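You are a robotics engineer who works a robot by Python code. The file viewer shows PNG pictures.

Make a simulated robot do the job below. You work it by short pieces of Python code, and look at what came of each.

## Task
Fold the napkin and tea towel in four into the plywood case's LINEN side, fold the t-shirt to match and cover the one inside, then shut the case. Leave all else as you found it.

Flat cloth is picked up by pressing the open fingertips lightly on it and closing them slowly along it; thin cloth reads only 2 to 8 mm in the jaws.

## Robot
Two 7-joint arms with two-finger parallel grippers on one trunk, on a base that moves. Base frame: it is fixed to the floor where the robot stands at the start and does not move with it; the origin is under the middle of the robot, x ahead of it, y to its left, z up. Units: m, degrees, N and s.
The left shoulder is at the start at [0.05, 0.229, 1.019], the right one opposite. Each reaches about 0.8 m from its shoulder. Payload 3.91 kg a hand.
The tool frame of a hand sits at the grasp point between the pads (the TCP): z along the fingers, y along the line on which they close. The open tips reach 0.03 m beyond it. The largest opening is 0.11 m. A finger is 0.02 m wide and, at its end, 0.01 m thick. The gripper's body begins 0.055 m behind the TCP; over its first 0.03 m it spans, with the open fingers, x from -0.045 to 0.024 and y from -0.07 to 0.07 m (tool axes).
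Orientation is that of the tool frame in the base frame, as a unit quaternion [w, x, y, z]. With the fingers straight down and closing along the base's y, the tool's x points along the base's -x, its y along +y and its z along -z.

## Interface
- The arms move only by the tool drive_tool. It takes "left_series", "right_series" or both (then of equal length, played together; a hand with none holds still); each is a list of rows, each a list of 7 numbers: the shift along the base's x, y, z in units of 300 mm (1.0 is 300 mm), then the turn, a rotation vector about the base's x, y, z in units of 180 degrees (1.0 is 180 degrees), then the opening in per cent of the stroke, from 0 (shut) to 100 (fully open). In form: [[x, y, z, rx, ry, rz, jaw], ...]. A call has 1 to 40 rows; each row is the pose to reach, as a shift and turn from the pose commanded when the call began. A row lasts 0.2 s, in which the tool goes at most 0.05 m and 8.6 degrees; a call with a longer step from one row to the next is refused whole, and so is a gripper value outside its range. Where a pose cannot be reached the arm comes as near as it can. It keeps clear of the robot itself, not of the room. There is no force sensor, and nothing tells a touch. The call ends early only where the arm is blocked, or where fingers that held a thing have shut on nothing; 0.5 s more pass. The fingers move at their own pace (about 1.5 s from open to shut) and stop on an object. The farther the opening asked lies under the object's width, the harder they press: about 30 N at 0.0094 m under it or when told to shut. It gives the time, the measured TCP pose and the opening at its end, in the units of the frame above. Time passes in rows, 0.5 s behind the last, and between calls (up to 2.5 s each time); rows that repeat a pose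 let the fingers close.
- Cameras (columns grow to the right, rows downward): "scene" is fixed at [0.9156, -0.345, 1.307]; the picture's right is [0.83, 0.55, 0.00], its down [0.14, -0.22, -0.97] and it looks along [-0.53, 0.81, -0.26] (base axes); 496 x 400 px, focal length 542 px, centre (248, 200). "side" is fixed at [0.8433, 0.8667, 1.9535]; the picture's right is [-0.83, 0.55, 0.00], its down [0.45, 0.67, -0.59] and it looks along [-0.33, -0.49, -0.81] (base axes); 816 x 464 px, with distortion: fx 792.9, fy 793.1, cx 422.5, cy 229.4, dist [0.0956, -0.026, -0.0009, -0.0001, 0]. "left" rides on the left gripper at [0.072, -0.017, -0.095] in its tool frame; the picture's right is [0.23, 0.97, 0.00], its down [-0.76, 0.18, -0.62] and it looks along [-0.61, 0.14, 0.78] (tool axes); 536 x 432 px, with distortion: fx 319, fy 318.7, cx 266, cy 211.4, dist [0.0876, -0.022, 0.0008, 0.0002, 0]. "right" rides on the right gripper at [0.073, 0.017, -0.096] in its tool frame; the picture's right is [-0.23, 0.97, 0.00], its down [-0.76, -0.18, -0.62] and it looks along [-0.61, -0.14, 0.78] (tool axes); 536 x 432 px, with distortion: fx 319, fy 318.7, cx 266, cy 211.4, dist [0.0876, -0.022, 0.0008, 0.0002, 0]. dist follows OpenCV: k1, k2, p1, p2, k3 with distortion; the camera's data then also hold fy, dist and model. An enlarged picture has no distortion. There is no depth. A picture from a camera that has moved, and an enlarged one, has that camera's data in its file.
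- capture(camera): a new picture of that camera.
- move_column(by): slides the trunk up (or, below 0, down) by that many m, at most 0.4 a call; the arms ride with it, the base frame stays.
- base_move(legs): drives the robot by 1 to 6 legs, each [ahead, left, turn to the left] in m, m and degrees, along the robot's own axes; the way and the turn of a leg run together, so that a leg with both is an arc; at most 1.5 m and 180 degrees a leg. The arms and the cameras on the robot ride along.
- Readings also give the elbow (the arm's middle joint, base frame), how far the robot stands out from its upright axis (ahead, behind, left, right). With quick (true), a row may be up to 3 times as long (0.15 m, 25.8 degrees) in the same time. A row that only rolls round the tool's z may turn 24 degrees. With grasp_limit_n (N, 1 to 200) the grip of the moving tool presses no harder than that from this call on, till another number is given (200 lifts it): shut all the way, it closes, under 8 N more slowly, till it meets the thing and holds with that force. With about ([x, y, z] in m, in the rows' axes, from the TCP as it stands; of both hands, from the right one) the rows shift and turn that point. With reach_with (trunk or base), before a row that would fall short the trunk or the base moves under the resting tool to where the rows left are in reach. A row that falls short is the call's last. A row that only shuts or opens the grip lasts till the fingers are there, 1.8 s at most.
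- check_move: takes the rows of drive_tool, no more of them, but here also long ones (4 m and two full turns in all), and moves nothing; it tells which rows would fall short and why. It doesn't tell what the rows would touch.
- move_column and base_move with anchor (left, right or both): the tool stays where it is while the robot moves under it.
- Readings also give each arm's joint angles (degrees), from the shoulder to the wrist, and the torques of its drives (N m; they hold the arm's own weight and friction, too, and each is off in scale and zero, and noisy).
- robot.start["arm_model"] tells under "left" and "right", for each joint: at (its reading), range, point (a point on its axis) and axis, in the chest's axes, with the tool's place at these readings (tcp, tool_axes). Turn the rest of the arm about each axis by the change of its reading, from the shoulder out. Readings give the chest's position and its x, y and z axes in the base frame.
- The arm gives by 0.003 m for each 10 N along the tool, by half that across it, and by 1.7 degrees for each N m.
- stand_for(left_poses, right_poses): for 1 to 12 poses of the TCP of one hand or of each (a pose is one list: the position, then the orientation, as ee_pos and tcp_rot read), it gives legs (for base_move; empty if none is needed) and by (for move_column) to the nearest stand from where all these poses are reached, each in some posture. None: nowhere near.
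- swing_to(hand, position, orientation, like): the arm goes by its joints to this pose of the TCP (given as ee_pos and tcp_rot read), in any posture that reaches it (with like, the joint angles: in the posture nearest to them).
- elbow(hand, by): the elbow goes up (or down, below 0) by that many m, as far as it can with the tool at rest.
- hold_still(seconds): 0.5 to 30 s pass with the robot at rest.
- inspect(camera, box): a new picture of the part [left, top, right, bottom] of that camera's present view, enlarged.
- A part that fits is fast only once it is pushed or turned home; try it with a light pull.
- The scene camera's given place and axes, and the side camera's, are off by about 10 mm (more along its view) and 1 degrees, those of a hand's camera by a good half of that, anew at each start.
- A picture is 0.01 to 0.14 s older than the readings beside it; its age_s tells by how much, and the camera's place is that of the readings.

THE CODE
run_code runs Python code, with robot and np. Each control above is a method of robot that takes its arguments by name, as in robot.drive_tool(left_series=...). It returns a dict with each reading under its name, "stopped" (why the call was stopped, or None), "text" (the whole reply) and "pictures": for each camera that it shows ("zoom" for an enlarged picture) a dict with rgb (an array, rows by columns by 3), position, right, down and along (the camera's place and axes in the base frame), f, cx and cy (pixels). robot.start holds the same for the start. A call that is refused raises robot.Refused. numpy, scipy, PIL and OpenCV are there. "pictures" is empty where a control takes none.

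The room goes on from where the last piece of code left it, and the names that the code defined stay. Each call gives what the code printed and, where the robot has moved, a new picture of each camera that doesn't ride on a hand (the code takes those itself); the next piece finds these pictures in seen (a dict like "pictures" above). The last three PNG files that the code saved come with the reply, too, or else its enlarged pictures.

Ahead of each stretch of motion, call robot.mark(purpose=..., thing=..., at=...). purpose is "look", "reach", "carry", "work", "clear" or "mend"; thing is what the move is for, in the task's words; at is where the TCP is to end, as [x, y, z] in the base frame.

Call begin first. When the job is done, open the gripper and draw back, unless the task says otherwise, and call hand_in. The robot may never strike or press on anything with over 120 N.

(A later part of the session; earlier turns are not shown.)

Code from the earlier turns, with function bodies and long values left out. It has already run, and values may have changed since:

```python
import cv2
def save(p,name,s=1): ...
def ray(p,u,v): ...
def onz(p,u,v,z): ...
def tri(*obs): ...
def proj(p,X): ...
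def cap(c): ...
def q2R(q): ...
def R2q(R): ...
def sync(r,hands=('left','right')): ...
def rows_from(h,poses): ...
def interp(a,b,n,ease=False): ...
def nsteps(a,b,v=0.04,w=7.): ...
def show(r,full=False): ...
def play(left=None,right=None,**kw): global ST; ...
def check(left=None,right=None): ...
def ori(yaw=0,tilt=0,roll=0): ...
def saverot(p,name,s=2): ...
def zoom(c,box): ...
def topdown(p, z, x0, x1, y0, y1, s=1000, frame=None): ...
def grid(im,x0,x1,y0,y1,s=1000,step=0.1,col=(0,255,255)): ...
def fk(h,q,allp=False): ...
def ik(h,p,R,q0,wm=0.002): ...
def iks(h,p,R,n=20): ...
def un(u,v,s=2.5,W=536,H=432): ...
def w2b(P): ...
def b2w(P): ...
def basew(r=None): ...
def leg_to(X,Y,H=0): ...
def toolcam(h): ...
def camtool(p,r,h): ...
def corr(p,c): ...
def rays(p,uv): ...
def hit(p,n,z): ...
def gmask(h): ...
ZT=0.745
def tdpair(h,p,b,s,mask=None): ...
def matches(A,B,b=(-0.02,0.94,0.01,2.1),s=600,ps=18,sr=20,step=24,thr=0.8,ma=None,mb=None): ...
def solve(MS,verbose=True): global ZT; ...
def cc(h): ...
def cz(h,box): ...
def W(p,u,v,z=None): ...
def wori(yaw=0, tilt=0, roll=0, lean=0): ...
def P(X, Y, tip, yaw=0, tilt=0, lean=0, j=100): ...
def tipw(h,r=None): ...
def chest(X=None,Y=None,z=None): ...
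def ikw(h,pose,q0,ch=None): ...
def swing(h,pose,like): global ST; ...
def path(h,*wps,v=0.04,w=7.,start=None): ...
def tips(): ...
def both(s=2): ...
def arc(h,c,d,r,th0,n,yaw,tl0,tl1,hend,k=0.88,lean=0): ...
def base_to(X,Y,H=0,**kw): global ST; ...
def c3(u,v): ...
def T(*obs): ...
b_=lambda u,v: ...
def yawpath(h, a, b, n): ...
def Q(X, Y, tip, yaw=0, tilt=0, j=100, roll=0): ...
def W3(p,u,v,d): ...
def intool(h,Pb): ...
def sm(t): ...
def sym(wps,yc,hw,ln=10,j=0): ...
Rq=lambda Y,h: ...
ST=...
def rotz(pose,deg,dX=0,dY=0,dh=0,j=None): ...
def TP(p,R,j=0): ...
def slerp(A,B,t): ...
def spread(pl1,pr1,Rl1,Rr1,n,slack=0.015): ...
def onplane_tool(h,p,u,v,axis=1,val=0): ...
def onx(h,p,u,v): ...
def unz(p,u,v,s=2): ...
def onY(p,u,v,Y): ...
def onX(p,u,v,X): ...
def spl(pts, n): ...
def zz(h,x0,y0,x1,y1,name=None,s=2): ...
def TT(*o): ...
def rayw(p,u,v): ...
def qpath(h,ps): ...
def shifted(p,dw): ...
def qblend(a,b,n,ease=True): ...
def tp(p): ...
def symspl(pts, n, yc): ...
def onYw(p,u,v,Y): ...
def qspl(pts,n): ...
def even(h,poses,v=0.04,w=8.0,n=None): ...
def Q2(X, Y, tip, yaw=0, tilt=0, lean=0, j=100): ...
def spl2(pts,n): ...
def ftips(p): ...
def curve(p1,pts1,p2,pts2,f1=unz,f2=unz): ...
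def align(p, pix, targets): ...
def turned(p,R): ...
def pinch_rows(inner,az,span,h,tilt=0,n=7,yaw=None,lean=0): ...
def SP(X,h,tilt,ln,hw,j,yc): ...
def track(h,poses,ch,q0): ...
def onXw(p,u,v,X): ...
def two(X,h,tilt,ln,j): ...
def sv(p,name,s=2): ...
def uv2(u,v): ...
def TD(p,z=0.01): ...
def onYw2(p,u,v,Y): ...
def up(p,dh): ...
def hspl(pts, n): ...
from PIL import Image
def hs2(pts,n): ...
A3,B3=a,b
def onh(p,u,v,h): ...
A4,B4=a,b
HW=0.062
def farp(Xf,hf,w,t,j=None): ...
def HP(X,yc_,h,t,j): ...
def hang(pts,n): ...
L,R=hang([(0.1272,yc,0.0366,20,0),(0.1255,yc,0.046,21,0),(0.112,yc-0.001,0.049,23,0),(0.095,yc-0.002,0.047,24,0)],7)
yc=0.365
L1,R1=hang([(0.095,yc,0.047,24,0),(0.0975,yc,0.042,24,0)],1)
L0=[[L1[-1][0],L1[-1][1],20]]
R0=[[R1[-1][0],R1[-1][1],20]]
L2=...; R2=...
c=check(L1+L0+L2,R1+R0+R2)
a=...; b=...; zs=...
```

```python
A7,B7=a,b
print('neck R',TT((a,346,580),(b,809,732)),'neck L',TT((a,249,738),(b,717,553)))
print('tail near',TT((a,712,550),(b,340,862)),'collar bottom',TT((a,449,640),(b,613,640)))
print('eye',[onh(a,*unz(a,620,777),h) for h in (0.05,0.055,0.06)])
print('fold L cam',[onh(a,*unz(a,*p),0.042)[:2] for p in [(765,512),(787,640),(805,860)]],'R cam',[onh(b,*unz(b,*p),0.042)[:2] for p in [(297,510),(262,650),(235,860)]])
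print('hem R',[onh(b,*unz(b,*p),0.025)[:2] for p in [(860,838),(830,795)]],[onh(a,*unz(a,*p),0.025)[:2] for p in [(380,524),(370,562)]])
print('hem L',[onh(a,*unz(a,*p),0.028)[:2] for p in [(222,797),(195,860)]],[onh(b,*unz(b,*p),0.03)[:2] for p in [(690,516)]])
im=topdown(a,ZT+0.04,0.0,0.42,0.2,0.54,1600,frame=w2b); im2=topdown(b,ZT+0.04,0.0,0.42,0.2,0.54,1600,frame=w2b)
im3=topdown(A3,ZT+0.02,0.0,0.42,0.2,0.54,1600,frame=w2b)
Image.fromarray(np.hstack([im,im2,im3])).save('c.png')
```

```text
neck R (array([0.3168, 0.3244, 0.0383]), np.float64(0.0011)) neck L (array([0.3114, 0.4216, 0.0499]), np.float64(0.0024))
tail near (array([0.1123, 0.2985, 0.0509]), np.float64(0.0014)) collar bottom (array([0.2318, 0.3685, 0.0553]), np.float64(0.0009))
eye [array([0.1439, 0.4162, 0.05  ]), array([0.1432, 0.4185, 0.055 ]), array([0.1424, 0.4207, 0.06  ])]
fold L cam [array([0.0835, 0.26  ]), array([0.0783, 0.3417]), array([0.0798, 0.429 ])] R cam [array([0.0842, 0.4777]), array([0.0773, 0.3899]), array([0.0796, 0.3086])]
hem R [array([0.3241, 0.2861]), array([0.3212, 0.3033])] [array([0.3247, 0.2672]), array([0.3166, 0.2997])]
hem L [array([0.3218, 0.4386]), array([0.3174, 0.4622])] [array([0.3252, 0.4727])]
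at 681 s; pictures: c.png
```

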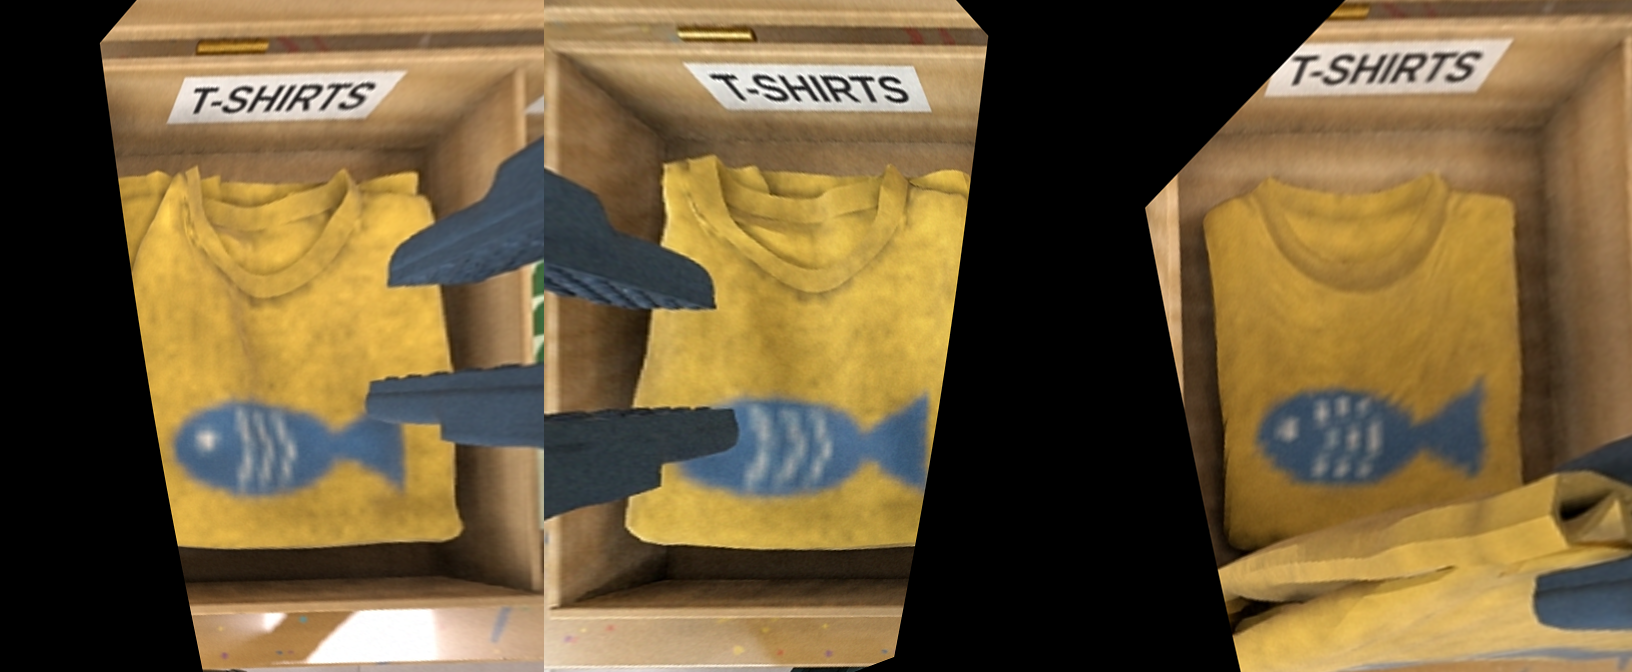

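```python
zs=zoom('scene',[300,275,410,350]); sv(zs,'a.png')
zd=zoom('side',[400,360,600,464]); sv(zd,'b.png',1.3)
z3=zz('left',470,320,830,500,'c.png')
```

```text
at 681 s; pictures: a.png, b.png, c.png
```

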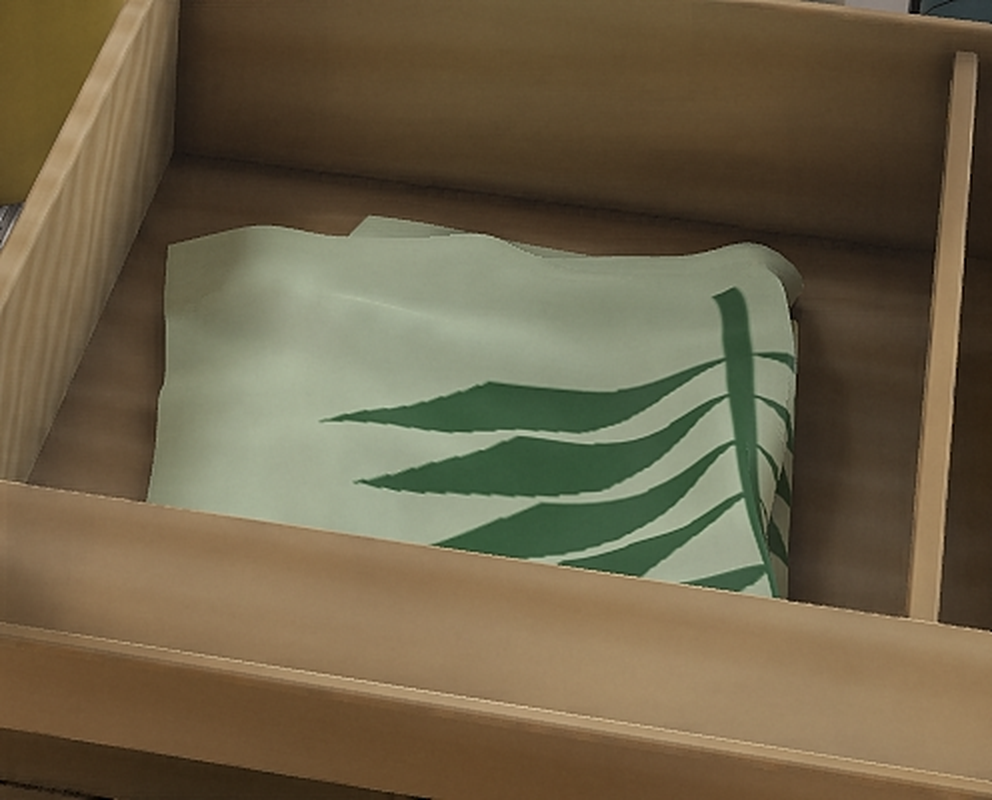

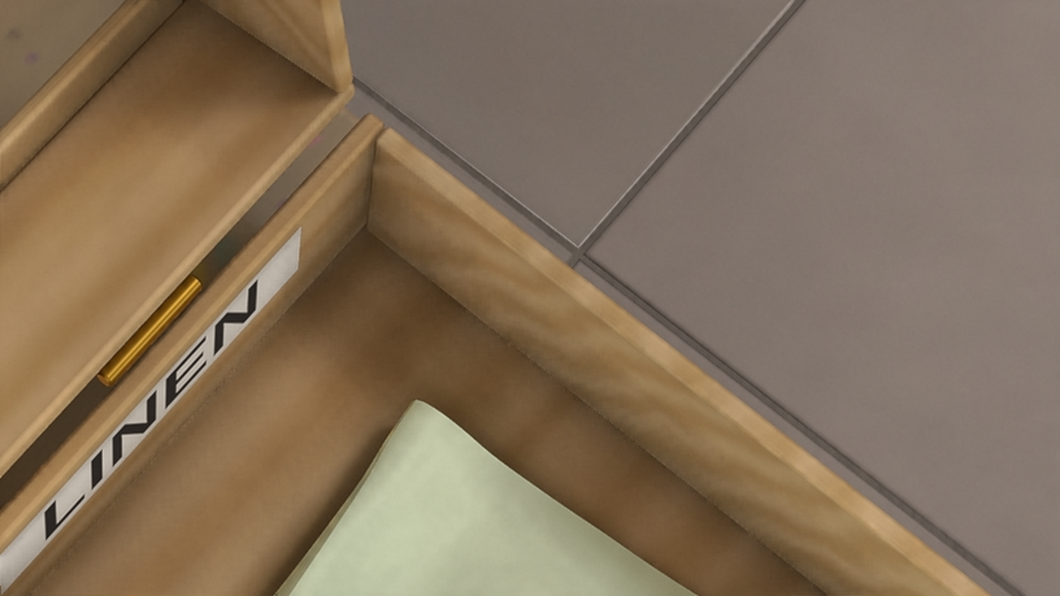

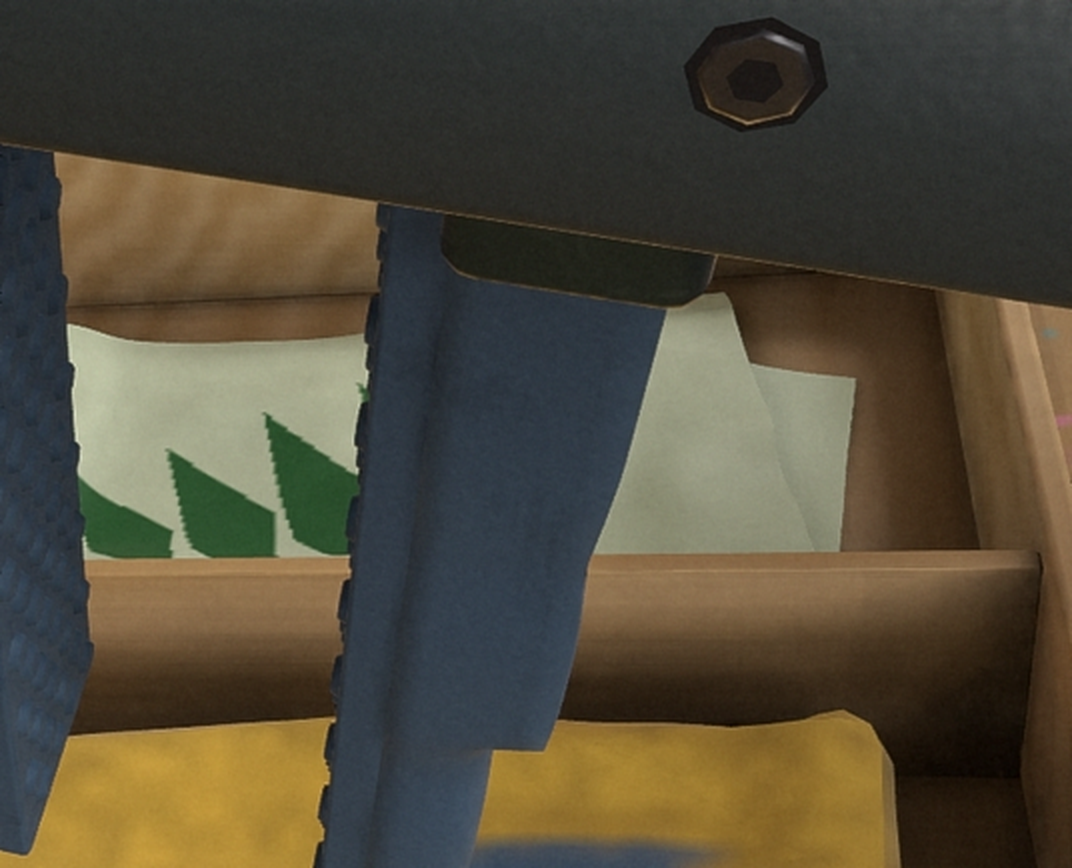

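```python
print('hinge',TT((A7,120,718),(B7,812,522)),TT((A7,178,642),(B7,850,575)))
print('hinge',TT((A4,331,685),(B4,640,478)),TT((A4,372,600),(B4,663,531)))
print('hinge',TT((A7,120,718),(A4,331,685)),TT((A7,178,642),(A4,372,600)),TT((B7,850,575),(B4,663,531)))
print('inner corner',[onh(z3,*unz(z3,856,378),h) for h in (0.009,0.015,0.02)])
print('top corner',[onh(z3,*unz(z3,727,294),h) for h in (0.012,0.02,0.027)])
for nm,p,h in [('inner',(370,216),0.012),('top',(167,245),0.015),('fold front',(800,285),0.02),('right edge',(148,500),0.015),('fold mid',(790,590),0.02),('floor corner',(173,152),0.008),('divider foot',(930,250),0.008)]:
    print(nm,onh(zs,*uv2(*p),h+0.021)+[0,0.016,-0.021])
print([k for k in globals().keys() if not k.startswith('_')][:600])
```

```text
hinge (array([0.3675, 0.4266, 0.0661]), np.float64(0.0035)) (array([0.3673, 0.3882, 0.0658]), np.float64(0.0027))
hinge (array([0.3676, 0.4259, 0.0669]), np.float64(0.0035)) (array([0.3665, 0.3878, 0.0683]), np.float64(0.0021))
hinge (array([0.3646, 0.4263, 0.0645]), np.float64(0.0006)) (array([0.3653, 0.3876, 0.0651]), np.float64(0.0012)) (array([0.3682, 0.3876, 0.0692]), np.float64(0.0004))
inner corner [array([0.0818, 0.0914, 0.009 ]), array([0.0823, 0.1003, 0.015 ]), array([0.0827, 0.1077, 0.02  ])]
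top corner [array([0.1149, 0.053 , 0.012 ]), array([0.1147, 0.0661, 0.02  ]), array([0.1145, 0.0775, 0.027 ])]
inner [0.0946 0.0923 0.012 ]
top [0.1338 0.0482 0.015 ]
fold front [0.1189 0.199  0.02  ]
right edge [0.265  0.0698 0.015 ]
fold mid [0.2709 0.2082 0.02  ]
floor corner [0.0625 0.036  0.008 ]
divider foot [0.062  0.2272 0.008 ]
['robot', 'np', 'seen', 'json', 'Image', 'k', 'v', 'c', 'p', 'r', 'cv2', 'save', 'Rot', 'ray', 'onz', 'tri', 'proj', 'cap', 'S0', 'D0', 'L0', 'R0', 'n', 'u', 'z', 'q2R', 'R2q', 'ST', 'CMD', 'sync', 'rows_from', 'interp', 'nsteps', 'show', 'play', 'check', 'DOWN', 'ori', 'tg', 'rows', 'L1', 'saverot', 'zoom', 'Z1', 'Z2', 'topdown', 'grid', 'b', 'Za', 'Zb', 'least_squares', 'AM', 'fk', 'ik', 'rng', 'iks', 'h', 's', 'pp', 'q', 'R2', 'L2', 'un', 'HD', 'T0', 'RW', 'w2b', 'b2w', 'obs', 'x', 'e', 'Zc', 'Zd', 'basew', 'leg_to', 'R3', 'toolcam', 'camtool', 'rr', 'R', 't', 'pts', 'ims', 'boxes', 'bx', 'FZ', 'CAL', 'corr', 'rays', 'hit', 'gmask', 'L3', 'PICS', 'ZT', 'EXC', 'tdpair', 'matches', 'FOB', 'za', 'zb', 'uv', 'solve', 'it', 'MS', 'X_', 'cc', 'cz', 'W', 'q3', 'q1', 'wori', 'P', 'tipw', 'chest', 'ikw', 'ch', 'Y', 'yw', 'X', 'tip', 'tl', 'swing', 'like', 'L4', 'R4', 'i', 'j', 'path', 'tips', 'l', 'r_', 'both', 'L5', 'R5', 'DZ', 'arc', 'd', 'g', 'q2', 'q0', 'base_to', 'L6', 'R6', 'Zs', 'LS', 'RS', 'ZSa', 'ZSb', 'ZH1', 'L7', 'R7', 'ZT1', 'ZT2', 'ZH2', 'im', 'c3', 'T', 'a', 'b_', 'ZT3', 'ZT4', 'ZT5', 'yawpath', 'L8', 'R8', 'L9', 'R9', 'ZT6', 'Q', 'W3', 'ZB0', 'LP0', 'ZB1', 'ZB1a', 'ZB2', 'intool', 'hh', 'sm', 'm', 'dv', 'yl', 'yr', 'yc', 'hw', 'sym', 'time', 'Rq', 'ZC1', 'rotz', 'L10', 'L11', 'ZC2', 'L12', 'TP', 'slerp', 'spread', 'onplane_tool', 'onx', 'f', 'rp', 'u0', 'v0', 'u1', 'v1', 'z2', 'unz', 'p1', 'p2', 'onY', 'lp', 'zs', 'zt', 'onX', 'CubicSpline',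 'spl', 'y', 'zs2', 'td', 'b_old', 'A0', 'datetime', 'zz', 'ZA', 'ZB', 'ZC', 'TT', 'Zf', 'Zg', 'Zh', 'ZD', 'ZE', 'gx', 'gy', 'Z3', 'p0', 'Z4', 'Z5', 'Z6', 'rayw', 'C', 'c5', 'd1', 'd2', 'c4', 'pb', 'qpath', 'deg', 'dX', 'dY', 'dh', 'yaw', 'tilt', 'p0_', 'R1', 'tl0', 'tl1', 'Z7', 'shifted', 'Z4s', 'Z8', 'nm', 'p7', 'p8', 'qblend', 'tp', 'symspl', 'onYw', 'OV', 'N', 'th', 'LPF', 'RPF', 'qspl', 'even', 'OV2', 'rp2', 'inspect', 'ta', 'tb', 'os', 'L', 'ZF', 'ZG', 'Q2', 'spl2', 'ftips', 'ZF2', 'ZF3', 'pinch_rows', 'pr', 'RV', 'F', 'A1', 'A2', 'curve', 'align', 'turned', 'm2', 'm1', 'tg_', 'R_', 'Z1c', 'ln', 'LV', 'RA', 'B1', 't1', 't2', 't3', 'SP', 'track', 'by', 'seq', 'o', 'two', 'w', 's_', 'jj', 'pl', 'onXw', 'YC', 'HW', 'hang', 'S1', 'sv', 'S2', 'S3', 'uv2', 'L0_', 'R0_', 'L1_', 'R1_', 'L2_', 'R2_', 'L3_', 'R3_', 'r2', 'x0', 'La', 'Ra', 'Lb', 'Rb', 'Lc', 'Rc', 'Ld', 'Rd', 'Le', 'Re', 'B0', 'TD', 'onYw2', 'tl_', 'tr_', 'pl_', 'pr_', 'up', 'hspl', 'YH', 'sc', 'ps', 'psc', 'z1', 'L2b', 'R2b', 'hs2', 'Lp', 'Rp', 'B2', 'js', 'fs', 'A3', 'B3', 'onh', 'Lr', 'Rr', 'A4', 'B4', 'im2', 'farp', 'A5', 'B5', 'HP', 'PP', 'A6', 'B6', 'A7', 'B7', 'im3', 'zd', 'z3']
at 681 s; pictures: none, as the robot has not moved
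```

```python
cands=[]
for k,v in list(globals().items()):
    items=[(k,v)] if isinstance(v,dict) else ([(f'{k}[{i}]',x) for i,x in enumerate(v)] if isinstance(v,(list,tuple)) and len(v)<12 else [])
    for nm,x in items:
        if isinstance(x,dict) and 'rgb' in x and 'position' in x:
            cpos=b2w(np.array(x['position']))-[0,0,ZT]
            if -0.2<cpos[0]<0.5 and -0.25<cpos[1]<0.45: cands.append((nm,x,np.round(cpos,2)))
print([(n,list(c)) for n,x,c in cands])
th_=[]
for nm,x,cpos in cands:
    im=Image.fromarray(x['rgb']).resize((268,216)); im=np.array(im); cv2.putText(im,nm,(5,20),cv2.FONT_HERSHEY_SIMPLEX,0.7,(255,0,0),2); th_.append(im)
while len(th_)%6: th_.append(np.zeros_like(th_[0]))
Image.fromarray(np.vstack([np.hstack(th_[i:i+6]) for i in range(0,len(th_),6)])).save('c.png')
```

```text
[('b', [np.float64(0.12), np.float64(0.2), np.float64(0.3)]), ('Zd', [np.float64(-0.05), np.float64(0.44), np.float64(0.66)]), ('q1', [np.float64(0.31), np.float64(-0.21), np.float64(0.61)]), ('q2', [np.float64(-0.05), np.float64(0.43), np.float64(0.66)]), ('q0', [np.float64(0.35), np.float64(-0.23), np.float64(0.5)]), ('R6', [np.float64(-0.01), np.float64(0.14), np.float64(0.41)]), ('RS', [np.float64(-0.01), np.float64(0.14), np.float64(0.41)]), ('ZSb', [np.float64(-0.01), np.float64(0.14), np.float64(0.41)]), ('b_old', [np.float64(0.24), np.float64(0.07), np.float64(0.29)]), ('z1', [np.float64(0.05), np.float64(0.2), np.float64(0.14)]), ('B3', [np.float64(0.01), np.float64(0.23), np.float64(0.4)]), ('B4', [np.float64(0.23), np.float64(0.2), np.float64(0.27)]), ('B5', [np.float64(0.07), np.float64(0.2), np.float64(0.18)]), ('B6', [np.float64(0.05), np.float64(0.2), np.float64(0.14)]), ('B7', [np.float64(0.12), np.float64(0.2), np.float64(0.3)])]
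at 681 s; pictures: c.png
```

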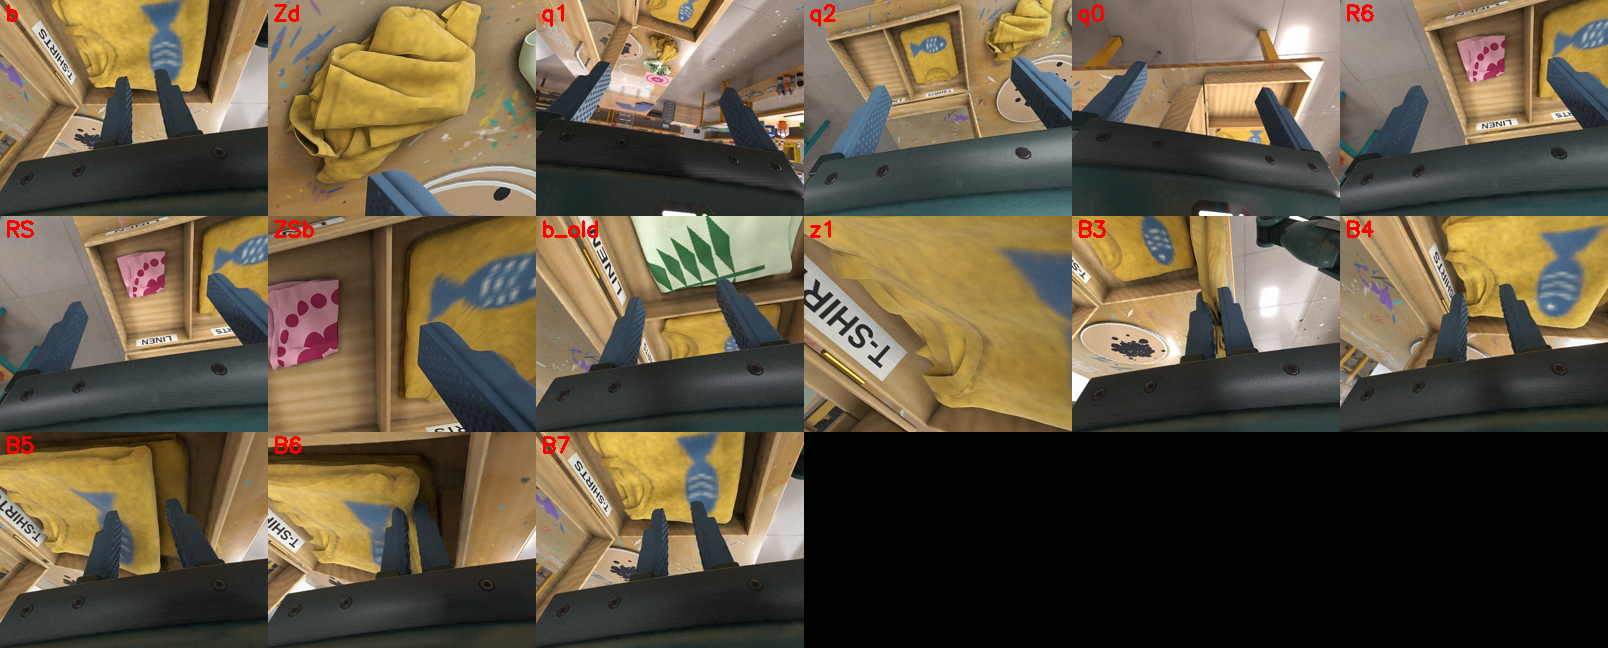

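```python
print(ST["right joints allow a turn about the tool's z of"])
R=spl([(0.15,0.303,0.2,90,12,12,20),(0.115,0.21,0.17,50,15,6,12),(0.09,0.115,0.11,8,18,1,0),(0.088,0.103,0.075,0,18,0,0)],14)
R=even('right',R); print(len(R))
c=check(None,R)
```

```text
[210.0, -150.0]
12
every row is in reach
at 681 s; pictures: scene, side
```

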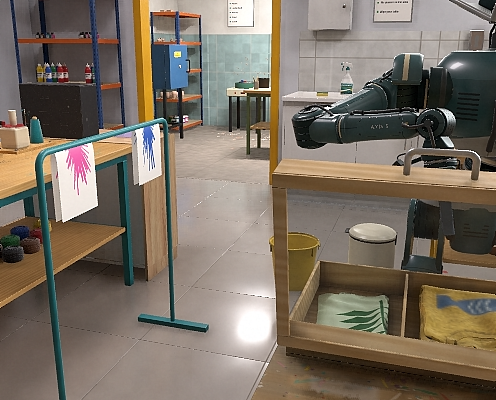

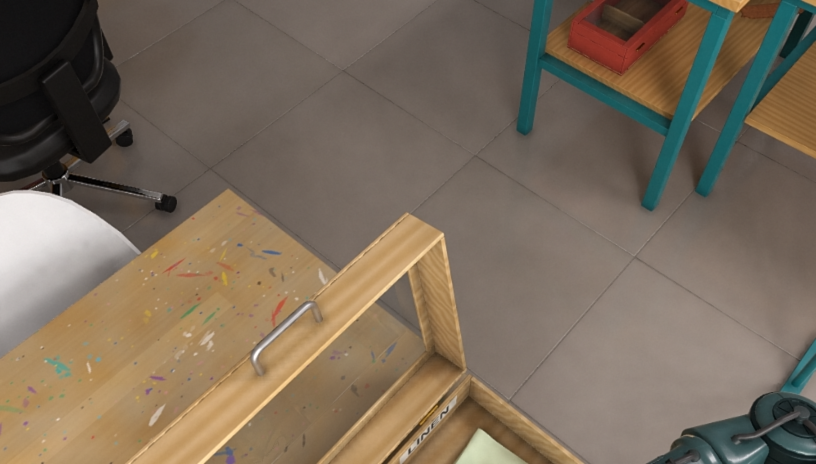

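```python
robot.mark(purpose='mend',thing='tea towel',at=list(map(float,P(0.094,0.103,0.009,0,10,0)[0])))
r=play(None,R); tips()
a,b=both()
B8=b
zb=zz('right',200,480,872,864,'c.png')
```

```text
t 683.4 stopped None base [0.6678, 1.1947, -74.4] chest z 1.201
  left [0.8232, 0.7647, 0.9763] err [ 0.0004 -0.      0.    ] rerr 0.2 w 0.0218 q [73.5, 28.3, -78.7, 106.4, 68.5, -82.3, -15.5]
  right [0.4869, 0.7406, 0.8542] err [-0.0001 -0.0004 -0.0005] rerr 0.3 w 0.0 q [43.2, 70.5, -72.1, 122.3, 46.9, -65.5, 58.5]
tips L [0.1502 0.4273 0.1965] R [0.0885 0.1027 0.0746] torq [11.66, -0.81, 4.71, 0.76, -0.24, 0.16, 0.02] [4.64, 5.58, 7.32, 1.89, -0.32, 0.32, 0.02]
at 683 s; pictures: scene, side, a.png, b.png, c.png
```

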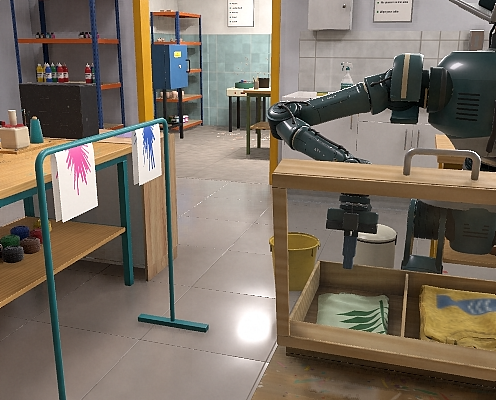

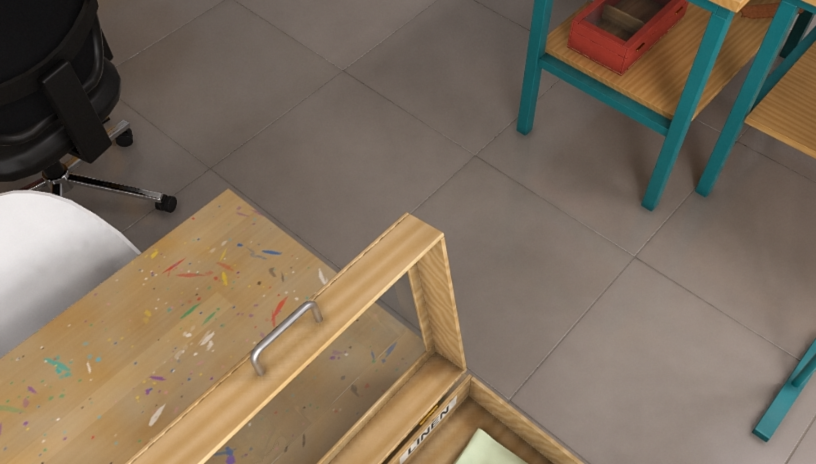

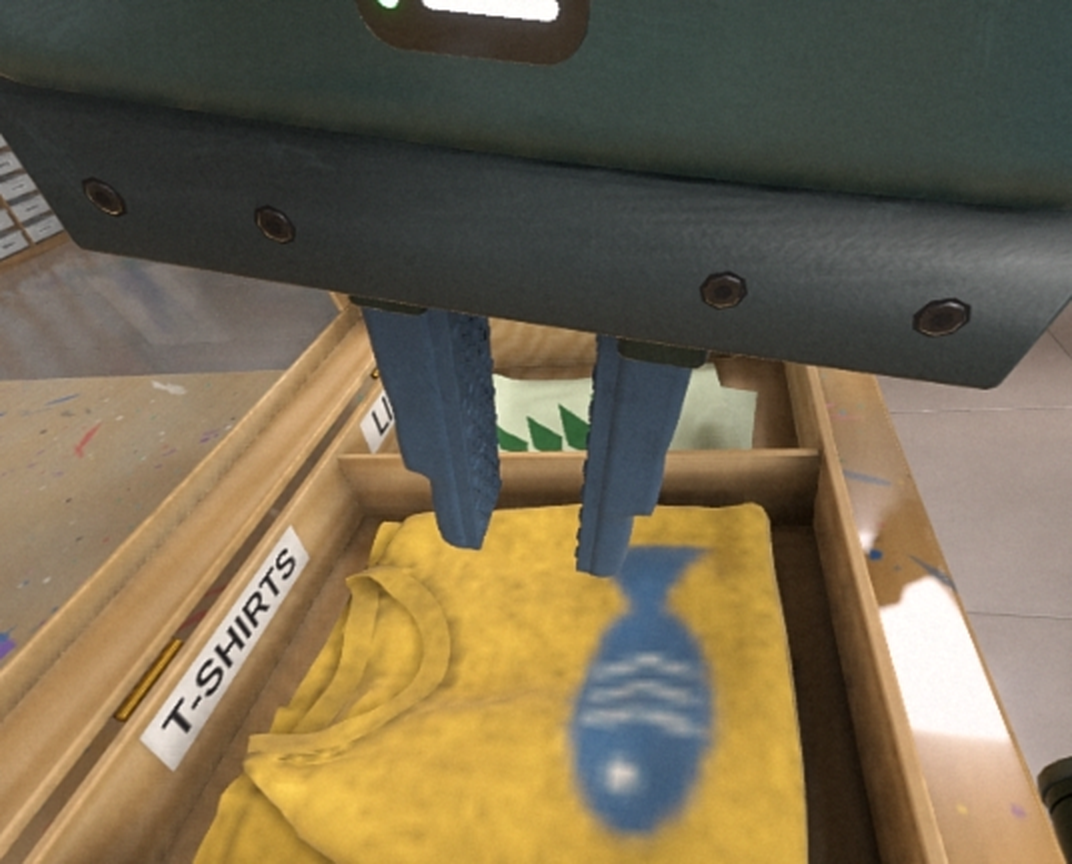

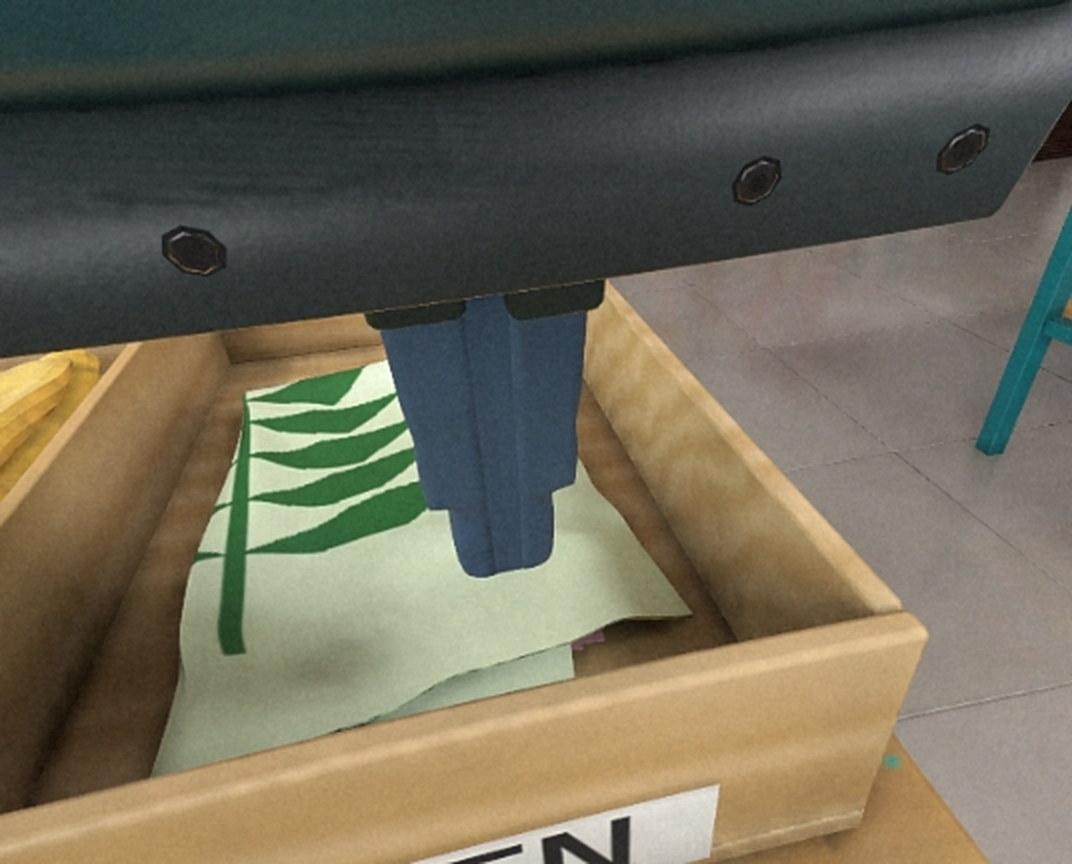

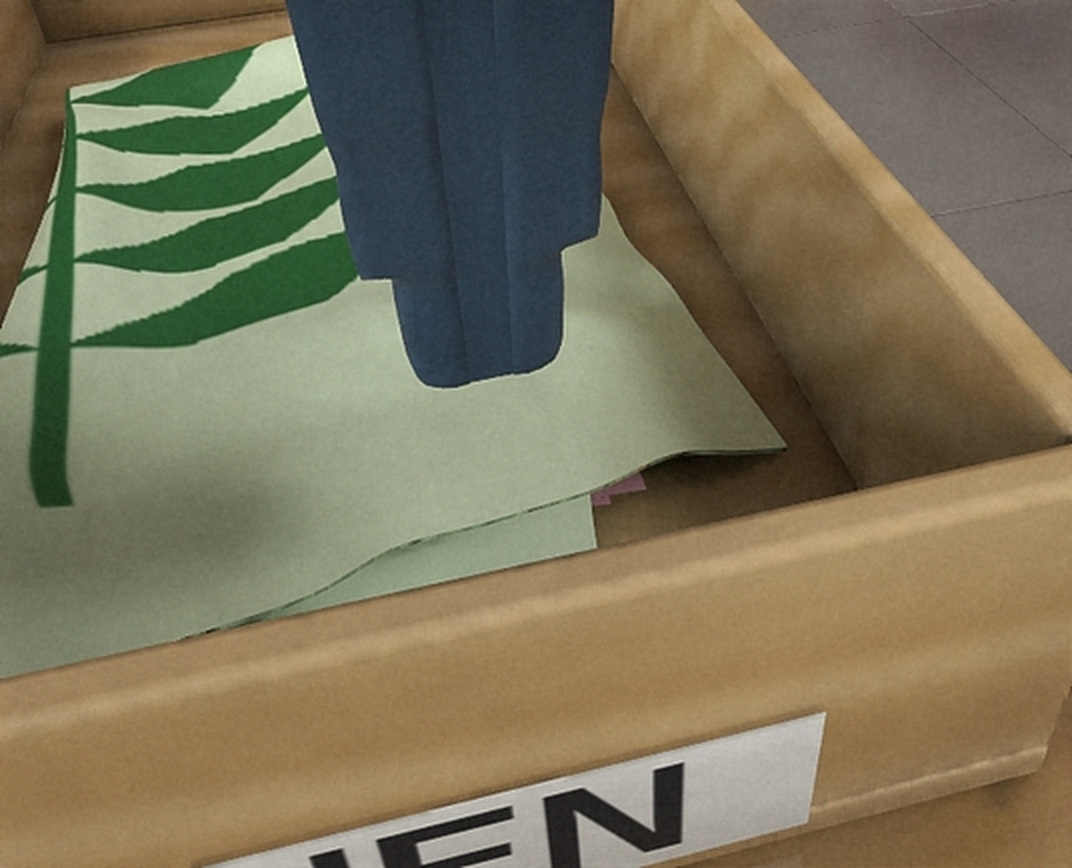

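```python
zb1=zz('right',530,570,710,715,'b.png')
zb2=zz('right',290,610,530,800,'a.png')
zs=zoom('scene',[312,280,395,347]); sv(zs,'c.png')
print('top corner',TT((B8,692,615),(z3,727,294)))
print('napkin',[onh(zb,*unz(zb,*p),0.009) for p in [(646,490),(610,503)]])
print('inner edge',[onh(zb,*unz(zb,*p),0.012) for p in [(590,497),(597,548)]])
print('front edge top',[onh(zb,*unz(zb,*p),0.018) for p in [(680,453),(590,492),(385,550),(290,603),(180,640)]])
print('left fold',[onh(B8,*unz(B8,*p),0.018) for p in [(152,772),(180,640),(245,392)]])
```

```text
top corner (array([0.1141, 0.0418, 0.0037]), np.float64(0.0016))
napkin [array([0.1055, 0.0743, 0.009 ]), array([0.1044, 0.0817, 0.009 ])]
inner edge [array([0.1043, 0.0854, 0.012 ]), array([0.0932, 0.0869, 0.012 ])]
front edge top [array([0.1049, 0.0678, 0.018 ]), array([0.1006, 0.0861, 0.018 ]), array([0.0979, 0.1234, 0.018 ]), array([0.0916, 0.1397, 0.018 ]), array([0.0893, 0.1574, 0.018 ])]
left fold [array([0.091 , 0.1956, 0.018 ]), array([0.1338, 0.2003, 0.018 ]), array([0.3014, 0.2103, 0.018 ])]
at 683 s; pictures: b.png, a.png, c.png
```

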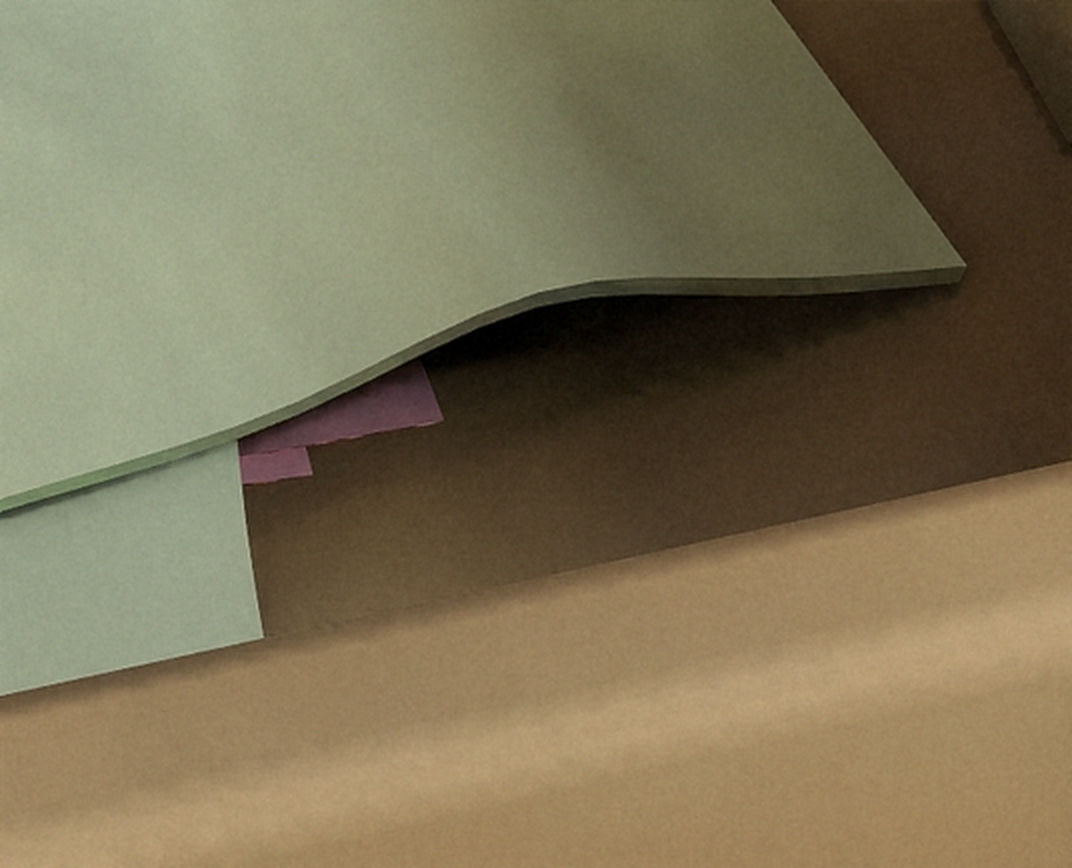

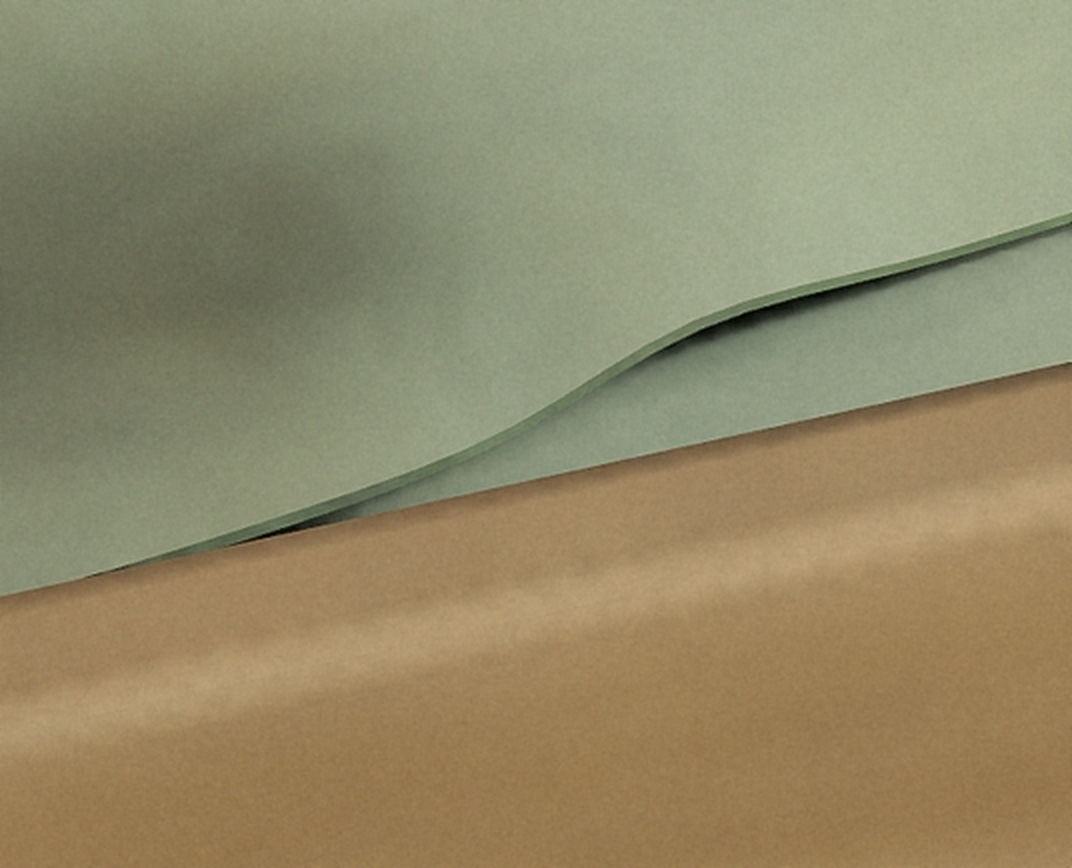

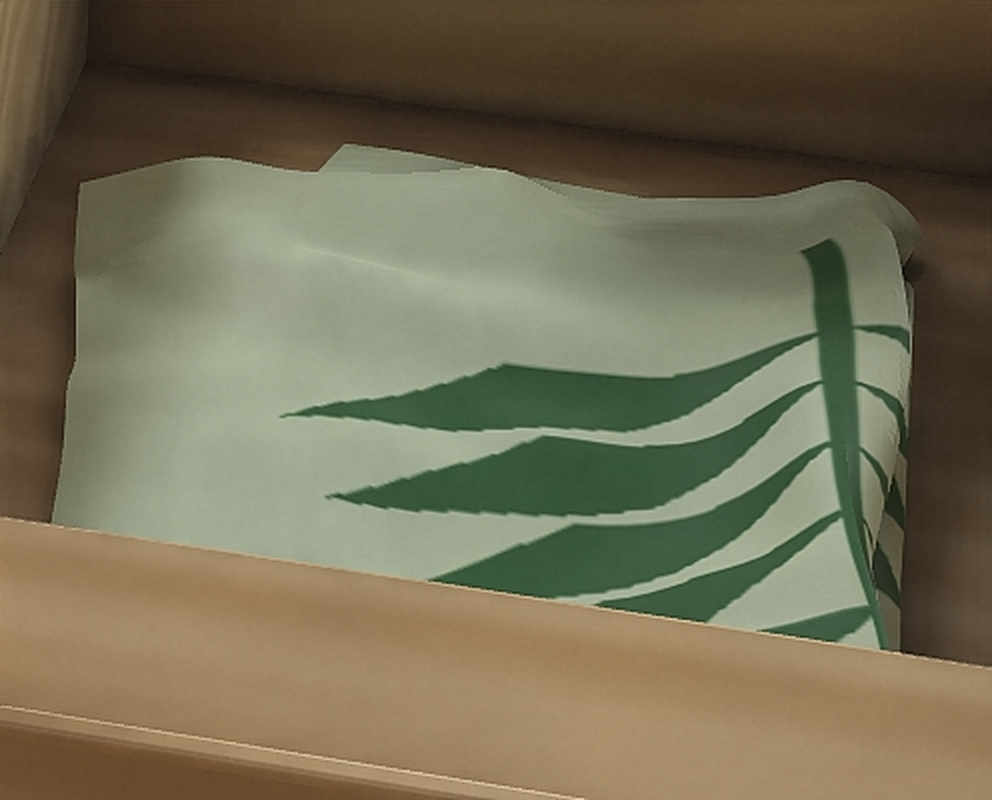

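```python
R=spl([(0.088,0.103,0.075,0,18,0,0),(0.083,0.1,0.048,0,4,0,0),(0.079,0.098,0.024,0,-6,0,0)],5)
c=check(None,R)
if 'every row' in c['text']:
    r=play(None,R); tips()
    b=cc('right'); saverot(b,'a.png',2); B9=b
    zb=zz('right',300,440,740,790,'b.png')
    zs=zoom('scene',[312,270,395,337]); sv(zs,'c.png')
```

```text
every row is in reach
t 684.7 stopped None base [0.6678, 1.1947, -74.4] chest z 1.201
  left [0.8231, 0.7646, 0.9762] err [ 0.0003 -0.0001 -0.0001] rerr 0.2 w 0.0218 q [73.5, 28.3, -78.7, 106.4, 68.5, -82.3, -15.5]
  right [0.483, 0.7358, 0.8046] err [-0.0001 -0.0006 -0.0004] rerr 0.3 w 0.0 q [47.1, 57.9, -73.1, 100.2, 68.8, -79.1, 41.7]
tips L [0.1502 0.4271 0.1964] R [0.0794 0.0977 0.0236] torq [11.64, -0.38, 4.85, 0.85, -0.23, 0.18, -0.03] [6.89, 5.5, 8.06, 2.34, 0.11, -0.21, 0.04]
at 685 s; pictures: scene, side, a.png, b.png, c.png
```

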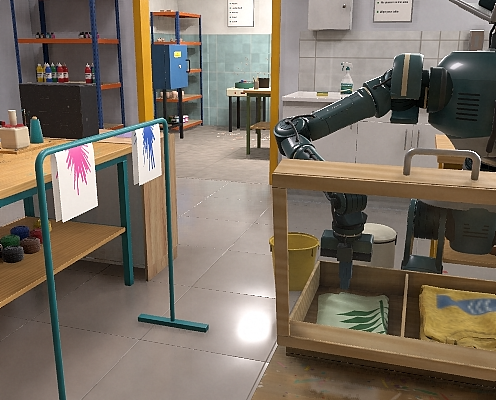

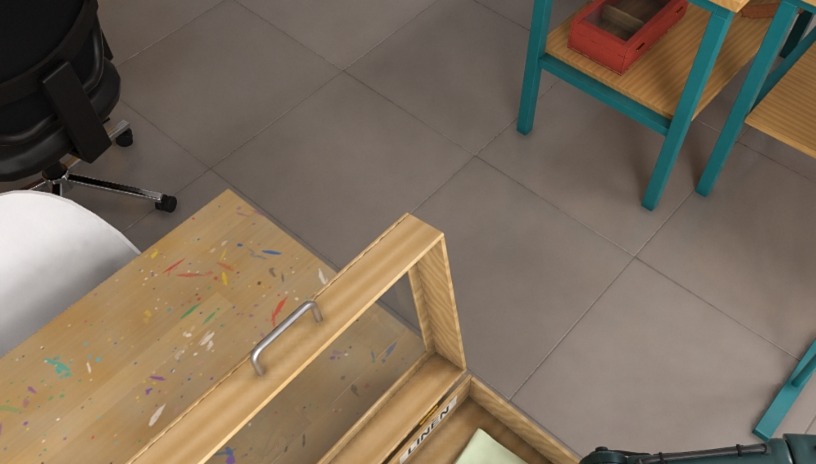

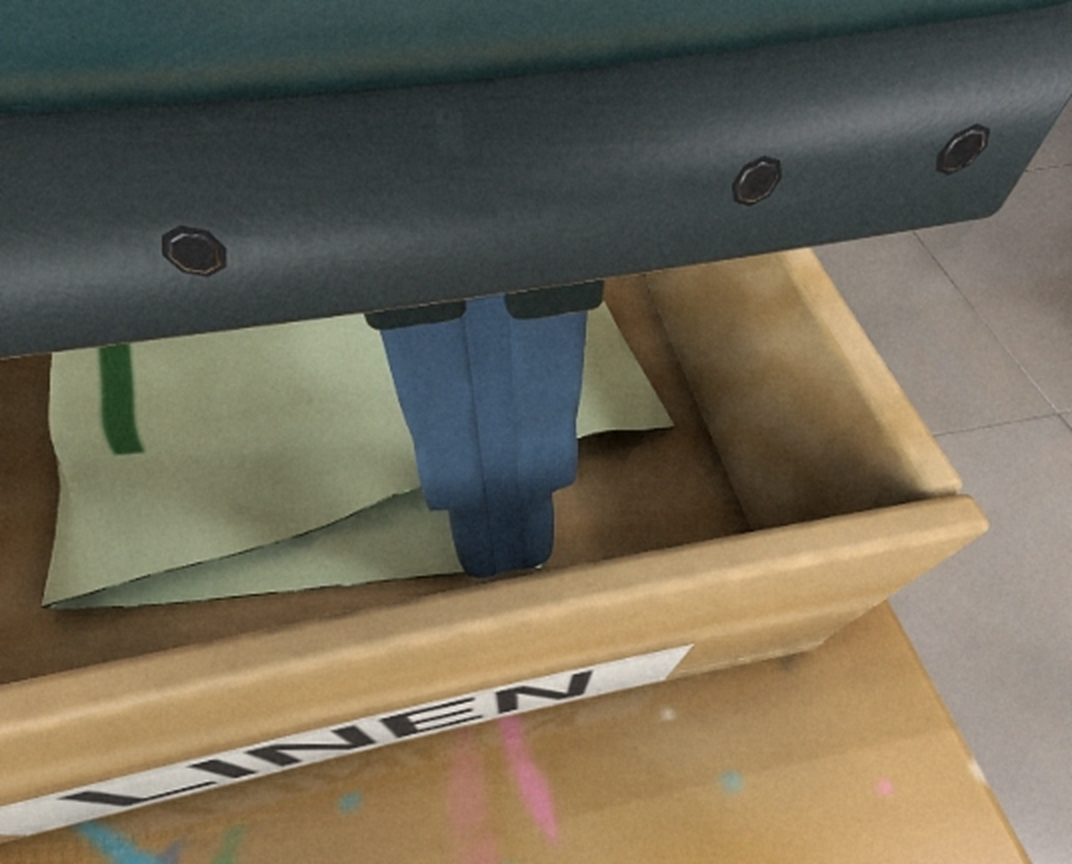

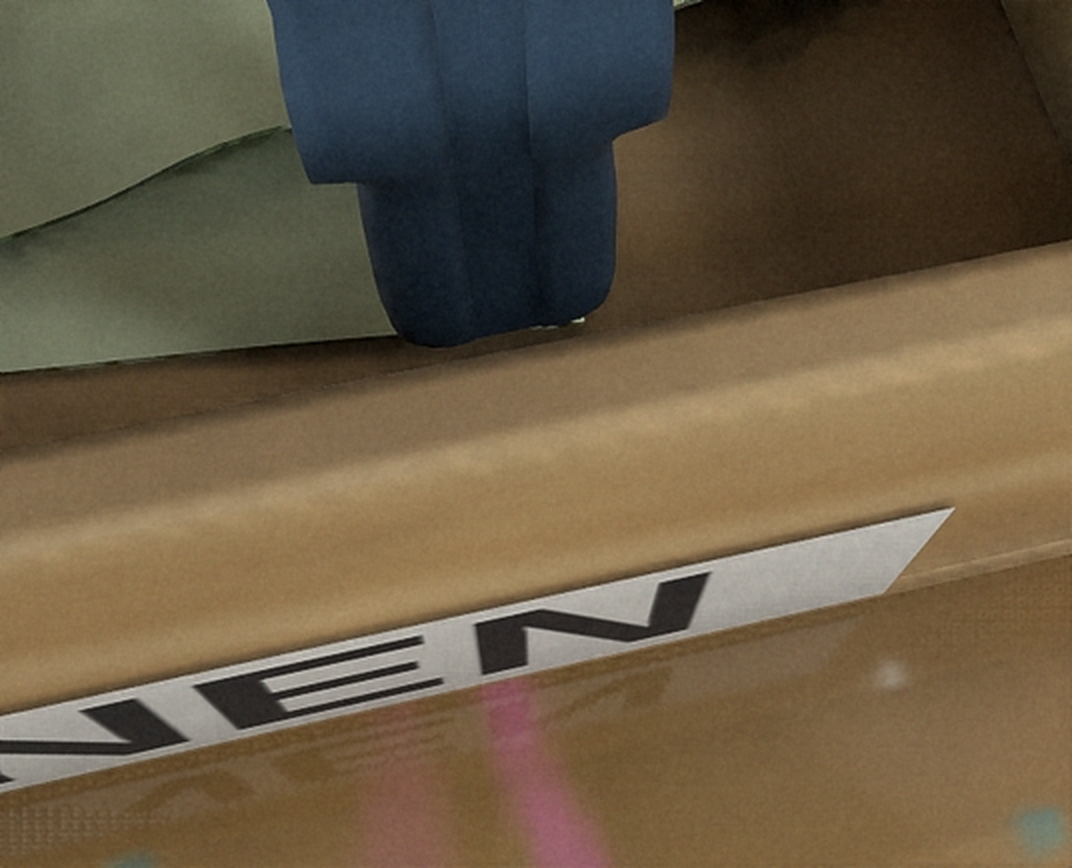

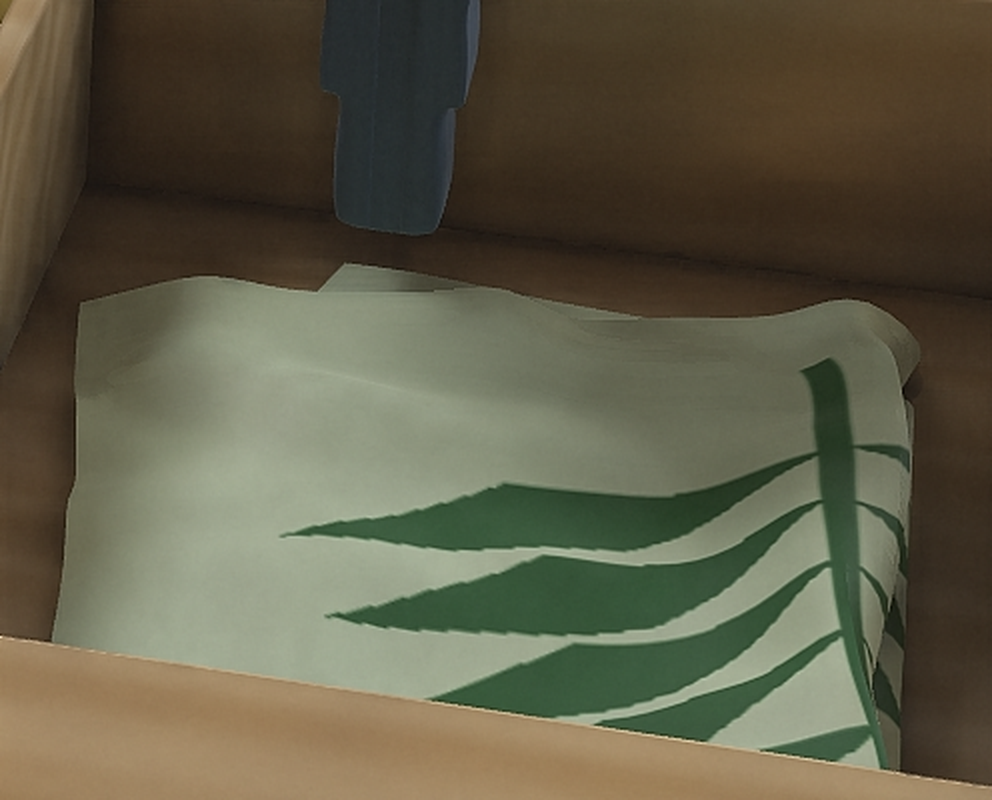

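```python
zb1=zz('right',20,500,200,645,'a.png')
zb2=zz('right',10,330,450,685,'b.png')
print('corner',onh(zb,*unz(zb,585,322),0.009))
print('front edge',[onh(B9,*unz(B9,*p),0.009) for p in [(450,574),(300,590),(150,604)]], onh(B9,*unz(B9,43,606),0.018))
print('top edge',[onh(B9,*unz(B9,*p),0.016) for p in [(420,489),(330,524),(230,557),(130,585)]])
print('top corner',onh(B9,*unz(B9,674,428),0.010),TT((B9,674,428),(B8,692,615)))
print('stem',TT((B9,143,453),(B8,244,654)))
zd=zoom('side',[440,415,540,464]); sv(zd,'c.png',1.3)
```

```text
corner [0.0751 0.089  0.009 ]
front edge [array([0.0777, 0.1107, 0.009 ]), array([0.0813, 0.1453, 0.009 ]), array([0.0854, 0.1777, 0.009 ])] [0.0857 0.194  0.018 ]
top edge [array([0.0983, 0.1146, 0.016 ]), array([0.0933, 0.1364, 0.016 ]), array([0.0897, 0.1585, 0.016 ]), array([0.0876, 0.1787, 0.016 ])]
top corner [0.1065 0.0444 0.01  ] (array([0.1034, 0.0468, 0.0149]), np.float64(0.0005))
stem (array([0.1203, 0.1786, 0.0198]), np.float64(0.0007))
at 685 s; pictures: a.png, b.png, c.png
```

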